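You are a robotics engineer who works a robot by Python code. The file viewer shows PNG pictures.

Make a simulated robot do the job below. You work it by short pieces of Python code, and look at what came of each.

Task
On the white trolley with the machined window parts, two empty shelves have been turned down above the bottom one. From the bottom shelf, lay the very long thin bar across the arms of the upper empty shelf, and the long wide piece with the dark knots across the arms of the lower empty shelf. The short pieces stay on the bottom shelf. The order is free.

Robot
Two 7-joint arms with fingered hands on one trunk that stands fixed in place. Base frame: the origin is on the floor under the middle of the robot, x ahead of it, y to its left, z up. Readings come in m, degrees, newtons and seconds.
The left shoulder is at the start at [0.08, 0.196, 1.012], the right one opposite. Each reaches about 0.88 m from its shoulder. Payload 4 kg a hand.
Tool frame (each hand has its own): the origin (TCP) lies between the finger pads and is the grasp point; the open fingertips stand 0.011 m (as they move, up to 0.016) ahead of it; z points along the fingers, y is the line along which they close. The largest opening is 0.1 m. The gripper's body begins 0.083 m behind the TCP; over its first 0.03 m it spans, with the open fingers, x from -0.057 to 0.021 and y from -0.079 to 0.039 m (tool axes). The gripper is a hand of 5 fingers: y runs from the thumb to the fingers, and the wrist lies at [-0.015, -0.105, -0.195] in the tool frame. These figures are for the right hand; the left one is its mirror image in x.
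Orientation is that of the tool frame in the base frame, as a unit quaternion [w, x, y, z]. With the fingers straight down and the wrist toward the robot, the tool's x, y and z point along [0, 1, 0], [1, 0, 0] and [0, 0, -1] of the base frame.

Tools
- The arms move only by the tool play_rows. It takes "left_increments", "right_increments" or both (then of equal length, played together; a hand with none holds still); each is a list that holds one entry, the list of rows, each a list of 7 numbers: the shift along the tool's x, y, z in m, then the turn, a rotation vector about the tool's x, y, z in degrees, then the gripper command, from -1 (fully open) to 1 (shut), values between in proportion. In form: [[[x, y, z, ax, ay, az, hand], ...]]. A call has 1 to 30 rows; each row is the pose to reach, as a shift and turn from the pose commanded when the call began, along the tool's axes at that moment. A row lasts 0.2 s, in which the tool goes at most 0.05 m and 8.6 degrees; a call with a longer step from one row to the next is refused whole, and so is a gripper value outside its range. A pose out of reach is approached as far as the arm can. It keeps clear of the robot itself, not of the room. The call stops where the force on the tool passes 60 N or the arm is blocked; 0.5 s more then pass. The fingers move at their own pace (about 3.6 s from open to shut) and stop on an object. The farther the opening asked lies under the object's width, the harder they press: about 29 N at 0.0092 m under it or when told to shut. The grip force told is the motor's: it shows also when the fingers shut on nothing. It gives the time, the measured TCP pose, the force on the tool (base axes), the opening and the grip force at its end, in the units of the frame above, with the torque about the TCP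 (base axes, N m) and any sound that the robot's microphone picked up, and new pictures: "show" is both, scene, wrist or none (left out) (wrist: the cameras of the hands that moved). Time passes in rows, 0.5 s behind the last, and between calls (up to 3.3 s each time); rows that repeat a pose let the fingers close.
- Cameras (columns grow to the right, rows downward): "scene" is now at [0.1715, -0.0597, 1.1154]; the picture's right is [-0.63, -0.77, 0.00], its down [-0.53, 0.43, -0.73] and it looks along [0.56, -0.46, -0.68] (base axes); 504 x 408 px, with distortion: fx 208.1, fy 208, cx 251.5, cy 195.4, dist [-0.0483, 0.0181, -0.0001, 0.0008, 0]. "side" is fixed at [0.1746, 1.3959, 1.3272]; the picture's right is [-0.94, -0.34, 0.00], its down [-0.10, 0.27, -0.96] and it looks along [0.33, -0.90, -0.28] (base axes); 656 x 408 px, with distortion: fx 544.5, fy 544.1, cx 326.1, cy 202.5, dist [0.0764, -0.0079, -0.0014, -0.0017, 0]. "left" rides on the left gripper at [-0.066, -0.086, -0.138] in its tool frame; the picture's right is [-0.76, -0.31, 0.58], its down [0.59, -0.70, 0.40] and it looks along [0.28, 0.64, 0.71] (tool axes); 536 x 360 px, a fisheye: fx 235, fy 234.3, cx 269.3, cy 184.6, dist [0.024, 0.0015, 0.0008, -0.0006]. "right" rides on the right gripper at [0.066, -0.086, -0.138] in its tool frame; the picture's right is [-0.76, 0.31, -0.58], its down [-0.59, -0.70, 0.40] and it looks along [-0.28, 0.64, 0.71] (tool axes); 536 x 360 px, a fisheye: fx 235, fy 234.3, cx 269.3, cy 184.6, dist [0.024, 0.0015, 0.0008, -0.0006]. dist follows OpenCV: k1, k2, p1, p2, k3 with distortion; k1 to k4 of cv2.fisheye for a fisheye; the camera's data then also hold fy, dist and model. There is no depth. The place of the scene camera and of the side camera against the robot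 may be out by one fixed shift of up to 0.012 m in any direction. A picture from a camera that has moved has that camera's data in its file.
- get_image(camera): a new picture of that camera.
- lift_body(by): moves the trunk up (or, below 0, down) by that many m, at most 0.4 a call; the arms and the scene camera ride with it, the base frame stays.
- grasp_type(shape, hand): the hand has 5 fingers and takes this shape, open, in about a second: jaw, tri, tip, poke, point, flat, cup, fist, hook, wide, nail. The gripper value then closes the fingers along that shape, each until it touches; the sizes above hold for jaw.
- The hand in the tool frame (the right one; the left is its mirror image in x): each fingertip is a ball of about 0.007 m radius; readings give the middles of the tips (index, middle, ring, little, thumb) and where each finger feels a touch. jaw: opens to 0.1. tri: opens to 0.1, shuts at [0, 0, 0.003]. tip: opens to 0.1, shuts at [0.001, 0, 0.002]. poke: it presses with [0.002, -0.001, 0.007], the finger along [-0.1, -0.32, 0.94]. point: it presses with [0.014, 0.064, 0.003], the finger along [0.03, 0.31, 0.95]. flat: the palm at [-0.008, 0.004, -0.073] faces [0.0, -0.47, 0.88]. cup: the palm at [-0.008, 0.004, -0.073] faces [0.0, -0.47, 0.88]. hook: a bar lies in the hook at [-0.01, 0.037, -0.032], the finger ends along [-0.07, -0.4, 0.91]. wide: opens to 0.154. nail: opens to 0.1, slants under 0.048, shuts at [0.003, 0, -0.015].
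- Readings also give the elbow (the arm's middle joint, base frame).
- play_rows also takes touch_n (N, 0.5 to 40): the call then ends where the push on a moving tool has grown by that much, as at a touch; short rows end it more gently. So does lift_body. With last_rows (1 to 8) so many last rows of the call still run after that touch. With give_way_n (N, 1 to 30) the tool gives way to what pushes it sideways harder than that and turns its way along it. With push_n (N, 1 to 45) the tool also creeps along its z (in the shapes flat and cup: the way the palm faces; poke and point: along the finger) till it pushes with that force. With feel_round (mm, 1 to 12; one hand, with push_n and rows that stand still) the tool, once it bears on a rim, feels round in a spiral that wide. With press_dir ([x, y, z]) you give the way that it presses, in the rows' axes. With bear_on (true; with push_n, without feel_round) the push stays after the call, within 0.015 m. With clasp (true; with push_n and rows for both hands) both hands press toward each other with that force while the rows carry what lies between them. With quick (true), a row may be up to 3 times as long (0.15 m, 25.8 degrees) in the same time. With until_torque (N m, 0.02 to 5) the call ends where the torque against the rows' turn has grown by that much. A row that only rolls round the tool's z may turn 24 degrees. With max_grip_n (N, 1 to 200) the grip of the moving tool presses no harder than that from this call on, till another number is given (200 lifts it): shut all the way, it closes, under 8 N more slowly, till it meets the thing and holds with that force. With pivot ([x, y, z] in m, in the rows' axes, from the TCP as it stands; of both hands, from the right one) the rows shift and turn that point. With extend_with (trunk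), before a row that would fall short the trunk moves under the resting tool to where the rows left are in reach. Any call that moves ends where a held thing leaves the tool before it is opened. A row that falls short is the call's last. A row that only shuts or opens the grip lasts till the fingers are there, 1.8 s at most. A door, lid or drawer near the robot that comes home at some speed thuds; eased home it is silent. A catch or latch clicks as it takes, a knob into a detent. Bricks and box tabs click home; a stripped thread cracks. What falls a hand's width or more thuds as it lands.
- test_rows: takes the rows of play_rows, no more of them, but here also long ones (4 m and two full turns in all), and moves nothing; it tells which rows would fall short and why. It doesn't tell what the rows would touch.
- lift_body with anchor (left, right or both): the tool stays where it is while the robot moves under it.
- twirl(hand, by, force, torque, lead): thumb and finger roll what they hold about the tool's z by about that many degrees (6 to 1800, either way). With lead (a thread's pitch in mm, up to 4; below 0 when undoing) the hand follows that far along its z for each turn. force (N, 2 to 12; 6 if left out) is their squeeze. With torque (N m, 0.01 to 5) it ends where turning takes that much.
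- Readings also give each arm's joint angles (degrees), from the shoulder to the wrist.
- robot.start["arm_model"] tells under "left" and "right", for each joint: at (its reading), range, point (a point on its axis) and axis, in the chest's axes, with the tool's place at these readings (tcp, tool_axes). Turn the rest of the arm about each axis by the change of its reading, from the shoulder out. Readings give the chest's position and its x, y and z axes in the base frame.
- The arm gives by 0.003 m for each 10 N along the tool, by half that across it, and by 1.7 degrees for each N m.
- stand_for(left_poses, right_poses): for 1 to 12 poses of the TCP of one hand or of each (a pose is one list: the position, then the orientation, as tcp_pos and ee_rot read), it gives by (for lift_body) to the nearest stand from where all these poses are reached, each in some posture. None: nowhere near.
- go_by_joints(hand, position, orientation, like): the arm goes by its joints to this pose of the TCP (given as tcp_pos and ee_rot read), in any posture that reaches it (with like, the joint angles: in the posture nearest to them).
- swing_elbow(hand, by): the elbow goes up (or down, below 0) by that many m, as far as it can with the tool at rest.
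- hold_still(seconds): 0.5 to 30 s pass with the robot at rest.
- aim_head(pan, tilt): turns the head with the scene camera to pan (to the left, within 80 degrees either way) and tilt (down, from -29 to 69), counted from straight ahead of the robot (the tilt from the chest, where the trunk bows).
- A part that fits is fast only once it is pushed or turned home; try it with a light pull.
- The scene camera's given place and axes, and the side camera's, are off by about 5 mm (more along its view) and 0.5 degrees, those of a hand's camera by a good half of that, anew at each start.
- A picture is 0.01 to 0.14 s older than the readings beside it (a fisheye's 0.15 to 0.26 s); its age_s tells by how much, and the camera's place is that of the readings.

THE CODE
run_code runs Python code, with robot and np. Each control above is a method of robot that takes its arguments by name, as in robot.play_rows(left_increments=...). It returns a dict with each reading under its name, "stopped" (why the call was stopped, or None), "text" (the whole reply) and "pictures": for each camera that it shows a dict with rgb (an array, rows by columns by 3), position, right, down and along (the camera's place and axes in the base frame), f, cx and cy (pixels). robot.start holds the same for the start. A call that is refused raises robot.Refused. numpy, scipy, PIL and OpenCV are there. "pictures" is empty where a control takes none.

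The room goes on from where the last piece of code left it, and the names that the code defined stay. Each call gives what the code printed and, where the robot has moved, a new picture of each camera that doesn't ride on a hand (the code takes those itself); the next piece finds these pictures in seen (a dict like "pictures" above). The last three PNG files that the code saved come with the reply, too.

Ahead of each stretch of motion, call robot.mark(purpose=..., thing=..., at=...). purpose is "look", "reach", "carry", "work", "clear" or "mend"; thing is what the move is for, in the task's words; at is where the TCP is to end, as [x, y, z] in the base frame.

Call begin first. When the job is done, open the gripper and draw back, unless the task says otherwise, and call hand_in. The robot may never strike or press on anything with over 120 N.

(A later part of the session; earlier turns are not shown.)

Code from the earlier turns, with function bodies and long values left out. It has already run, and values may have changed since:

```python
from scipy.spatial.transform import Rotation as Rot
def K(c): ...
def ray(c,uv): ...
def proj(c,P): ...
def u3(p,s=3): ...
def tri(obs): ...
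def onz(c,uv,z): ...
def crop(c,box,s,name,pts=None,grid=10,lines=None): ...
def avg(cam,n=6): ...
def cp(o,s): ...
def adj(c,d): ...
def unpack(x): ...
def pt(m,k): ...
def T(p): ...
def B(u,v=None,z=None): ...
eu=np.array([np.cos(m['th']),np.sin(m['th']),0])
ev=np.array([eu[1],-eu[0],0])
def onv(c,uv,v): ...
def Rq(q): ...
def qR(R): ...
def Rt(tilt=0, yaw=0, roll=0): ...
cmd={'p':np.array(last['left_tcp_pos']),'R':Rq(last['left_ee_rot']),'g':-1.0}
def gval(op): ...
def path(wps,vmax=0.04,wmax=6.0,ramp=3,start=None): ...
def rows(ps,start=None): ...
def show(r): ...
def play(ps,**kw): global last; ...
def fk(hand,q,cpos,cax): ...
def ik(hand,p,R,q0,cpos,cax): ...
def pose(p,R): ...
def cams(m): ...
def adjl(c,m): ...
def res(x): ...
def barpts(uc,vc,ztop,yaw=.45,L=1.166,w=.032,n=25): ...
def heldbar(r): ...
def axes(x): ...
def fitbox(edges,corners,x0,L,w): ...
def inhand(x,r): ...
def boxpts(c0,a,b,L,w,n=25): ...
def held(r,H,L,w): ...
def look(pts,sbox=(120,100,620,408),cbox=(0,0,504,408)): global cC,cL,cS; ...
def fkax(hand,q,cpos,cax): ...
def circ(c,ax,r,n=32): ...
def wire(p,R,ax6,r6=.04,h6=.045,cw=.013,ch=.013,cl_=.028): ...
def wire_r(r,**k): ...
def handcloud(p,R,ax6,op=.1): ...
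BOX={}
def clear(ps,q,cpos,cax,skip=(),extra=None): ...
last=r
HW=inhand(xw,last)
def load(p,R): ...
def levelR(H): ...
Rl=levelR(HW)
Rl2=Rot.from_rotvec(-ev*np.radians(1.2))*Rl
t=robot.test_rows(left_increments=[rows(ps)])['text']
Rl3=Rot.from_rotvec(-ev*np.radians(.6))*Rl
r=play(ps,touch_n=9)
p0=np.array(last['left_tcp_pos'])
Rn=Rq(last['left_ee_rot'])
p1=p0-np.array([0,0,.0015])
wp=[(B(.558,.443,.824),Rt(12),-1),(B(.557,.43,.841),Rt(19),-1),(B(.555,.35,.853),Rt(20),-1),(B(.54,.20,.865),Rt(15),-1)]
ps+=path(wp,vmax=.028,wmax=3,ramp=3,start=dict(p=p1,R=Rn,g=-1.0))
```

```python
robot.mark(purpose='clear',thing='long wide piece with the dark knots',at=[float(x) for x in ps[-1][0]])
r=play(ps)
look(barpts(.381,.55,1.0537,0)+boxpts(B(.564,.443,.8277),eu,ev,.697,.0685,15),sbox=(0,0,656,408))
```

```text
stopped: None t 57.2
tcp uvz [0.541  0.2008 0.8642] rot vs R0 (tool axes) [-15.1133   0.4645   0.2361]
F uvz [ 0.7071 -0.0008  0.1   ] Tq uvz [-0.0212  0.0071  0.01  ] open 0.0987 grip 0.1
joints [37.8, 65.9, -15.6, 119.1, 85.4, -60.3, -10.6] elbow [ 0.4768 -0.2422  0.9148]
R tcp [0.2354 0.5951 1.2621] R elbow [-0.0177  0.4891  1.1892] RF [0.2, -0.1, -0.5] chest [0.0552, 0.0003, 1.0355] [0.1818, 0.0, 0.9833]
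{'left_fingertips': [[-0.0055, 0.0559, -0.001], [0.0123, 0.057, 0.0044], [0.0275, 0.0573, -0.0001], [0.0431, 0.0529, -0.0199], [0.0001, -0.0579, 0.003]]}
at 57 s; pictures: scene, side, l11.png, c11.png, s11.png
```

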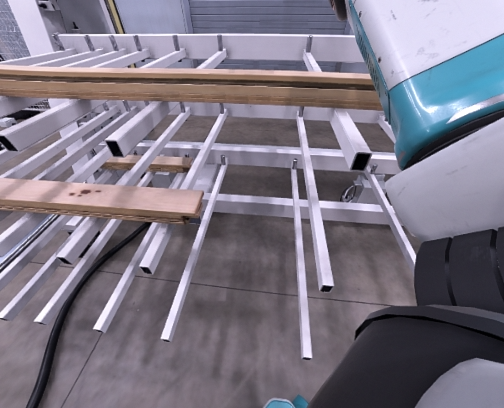

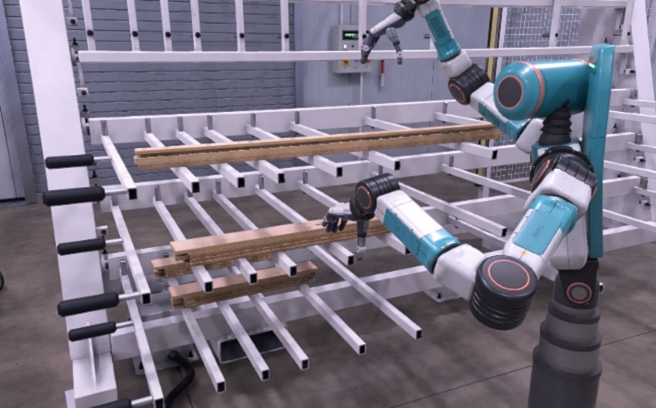

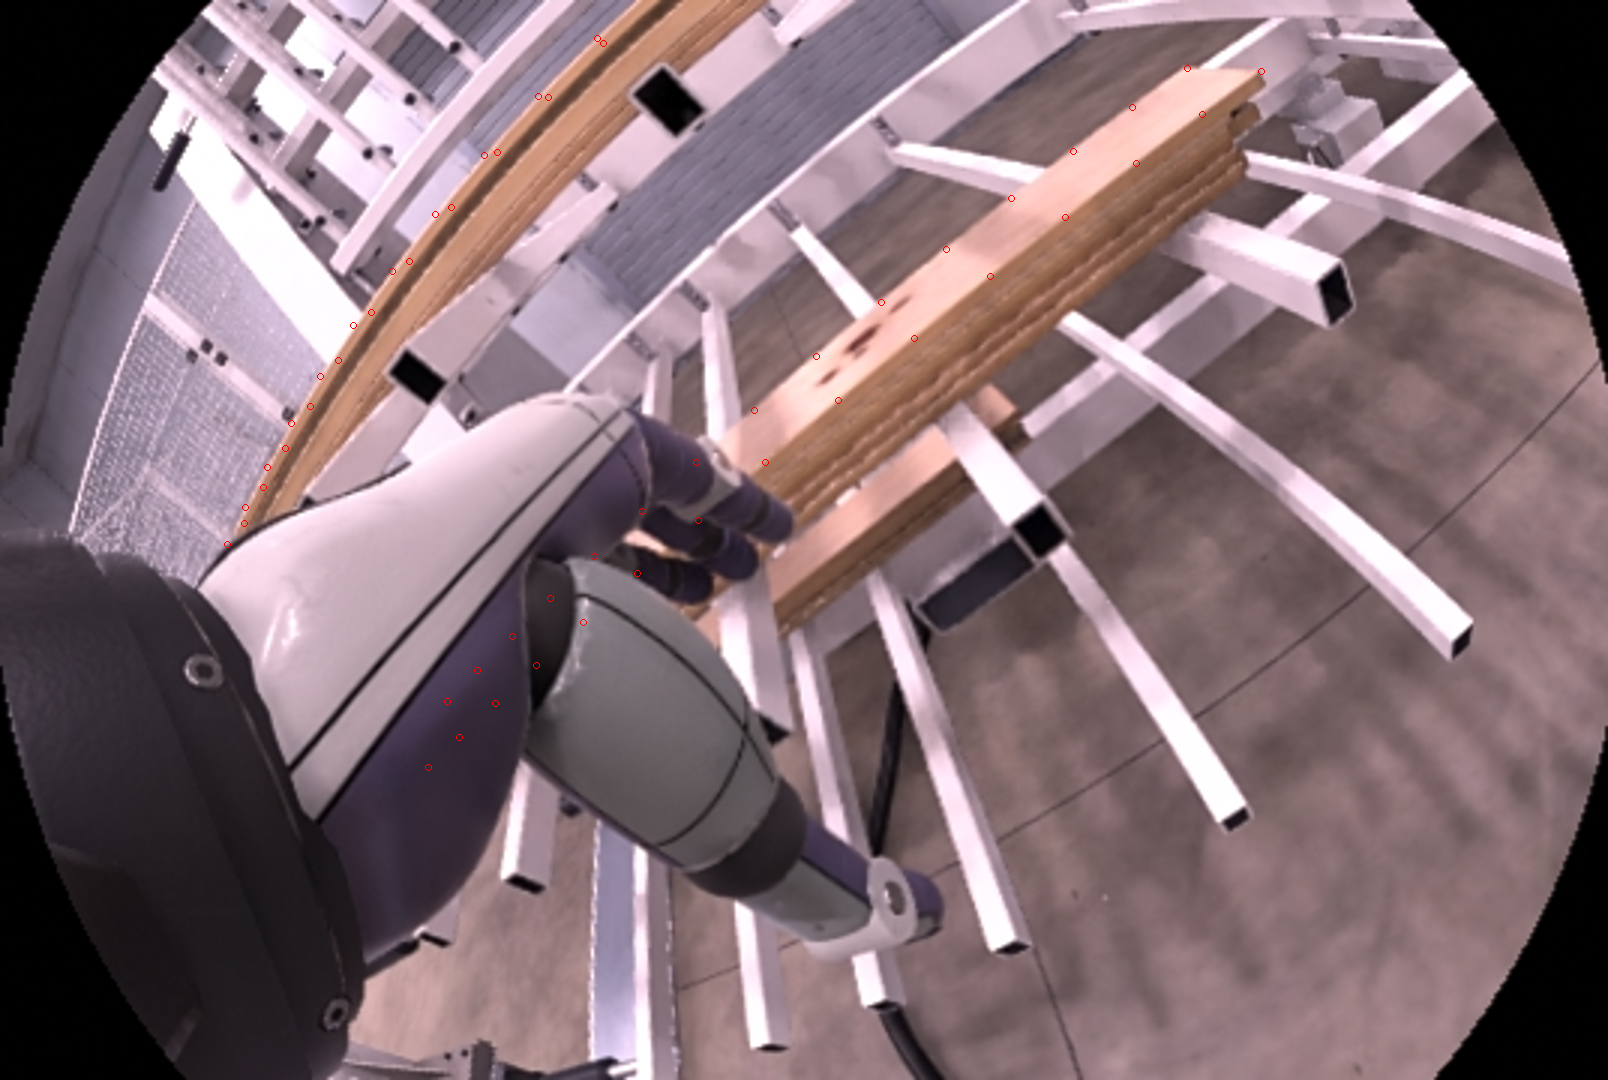

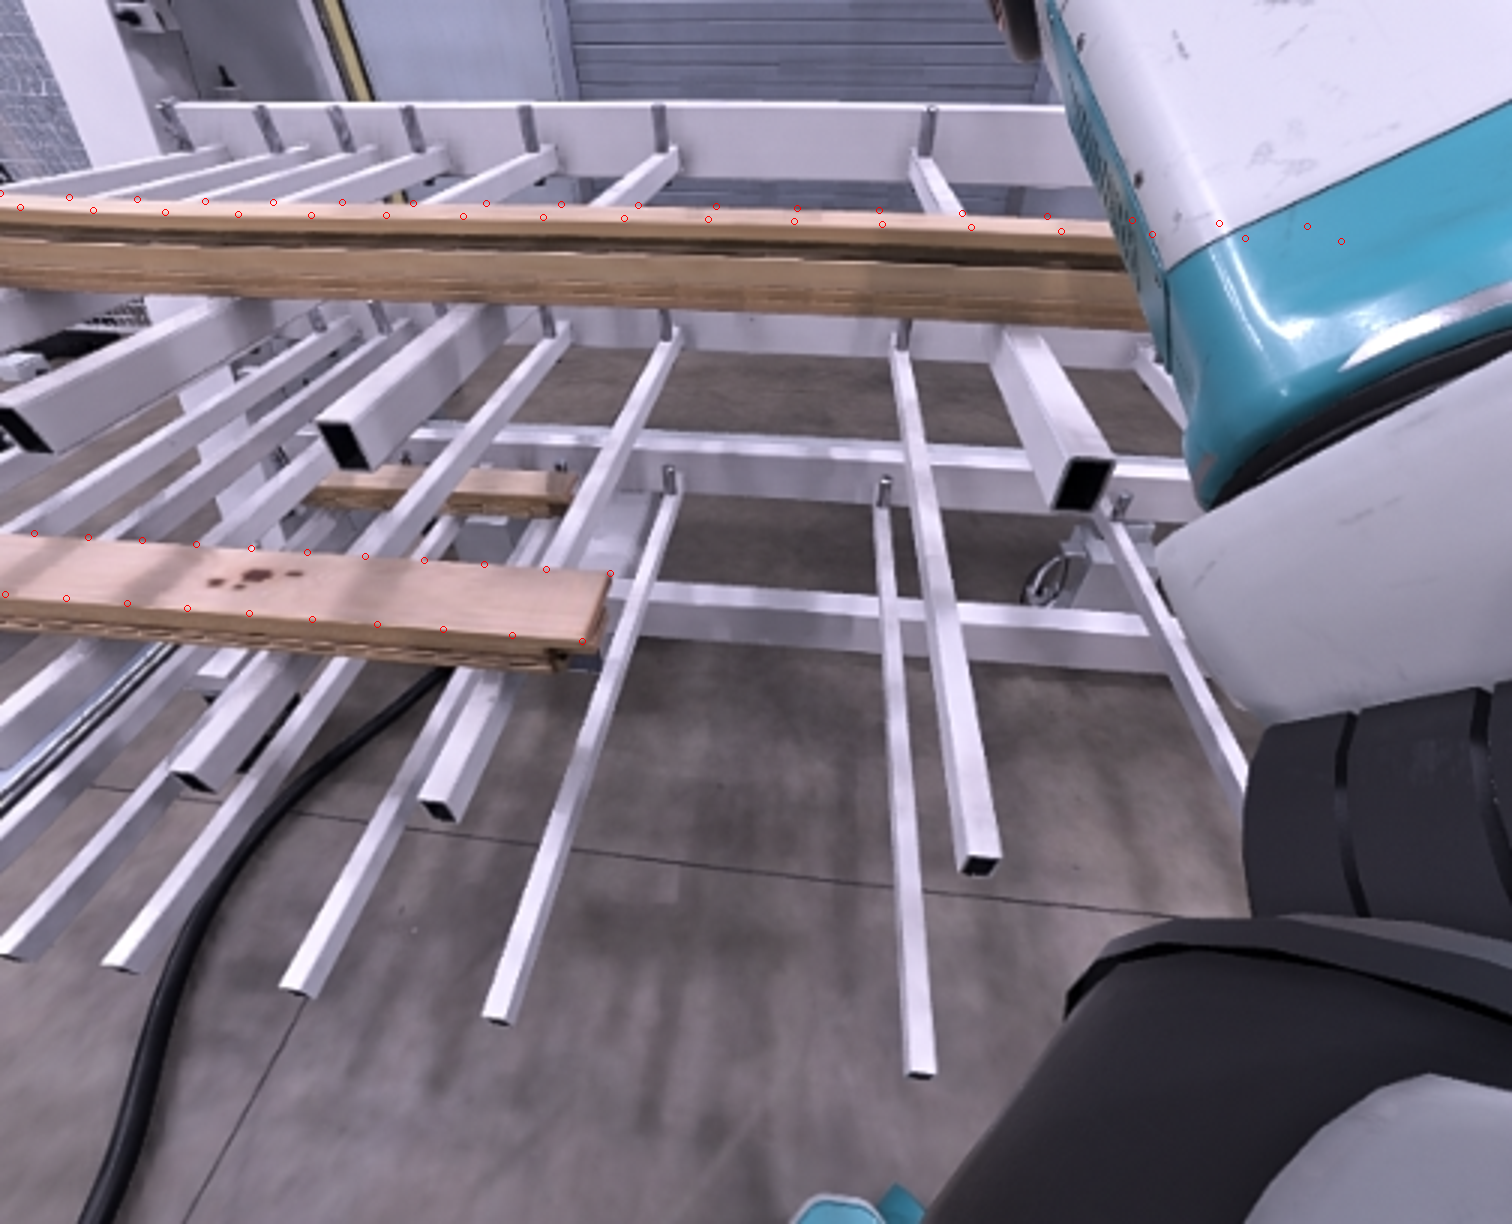

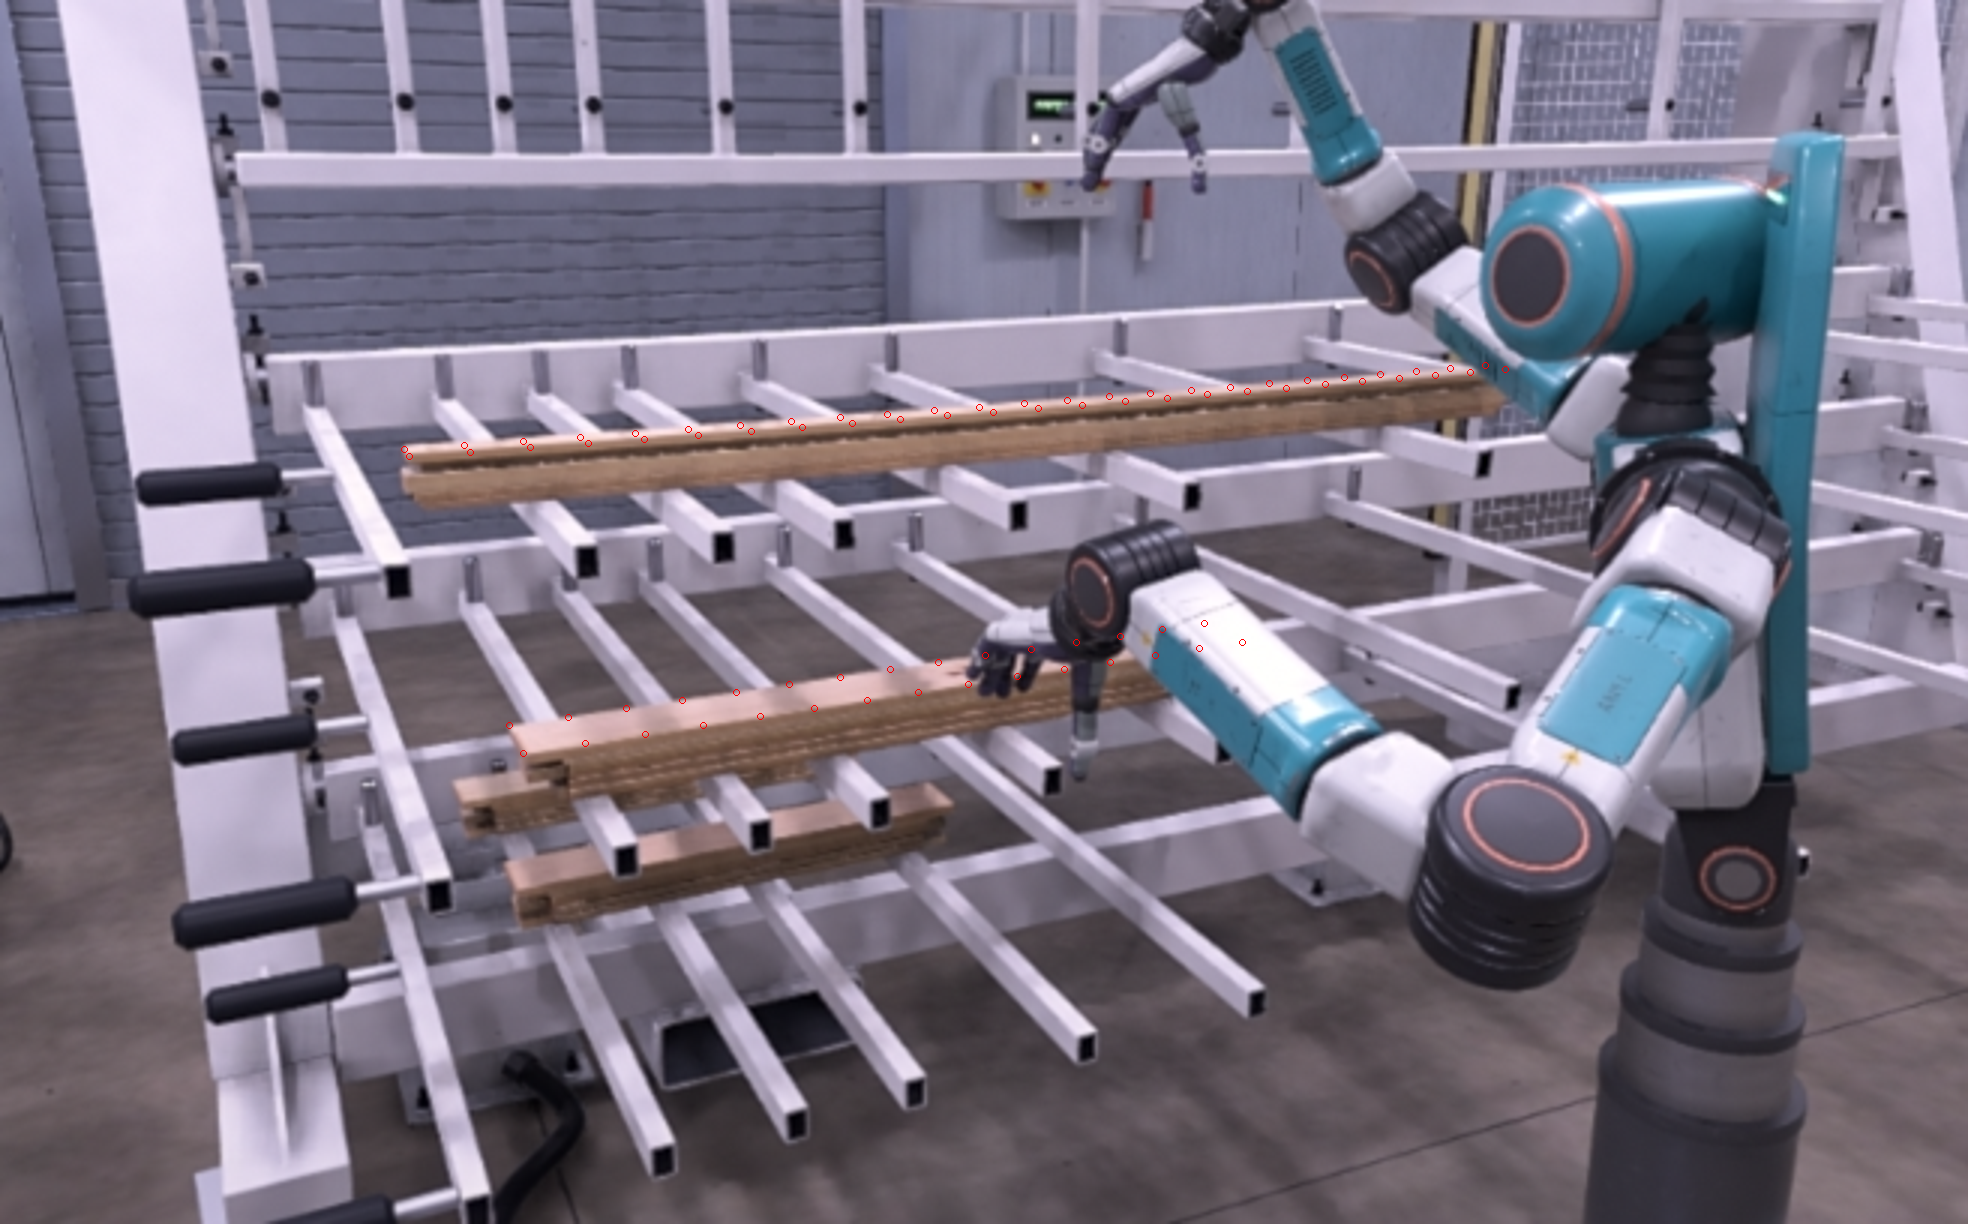

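Request:
hand_in()

```text
Handed in.
```

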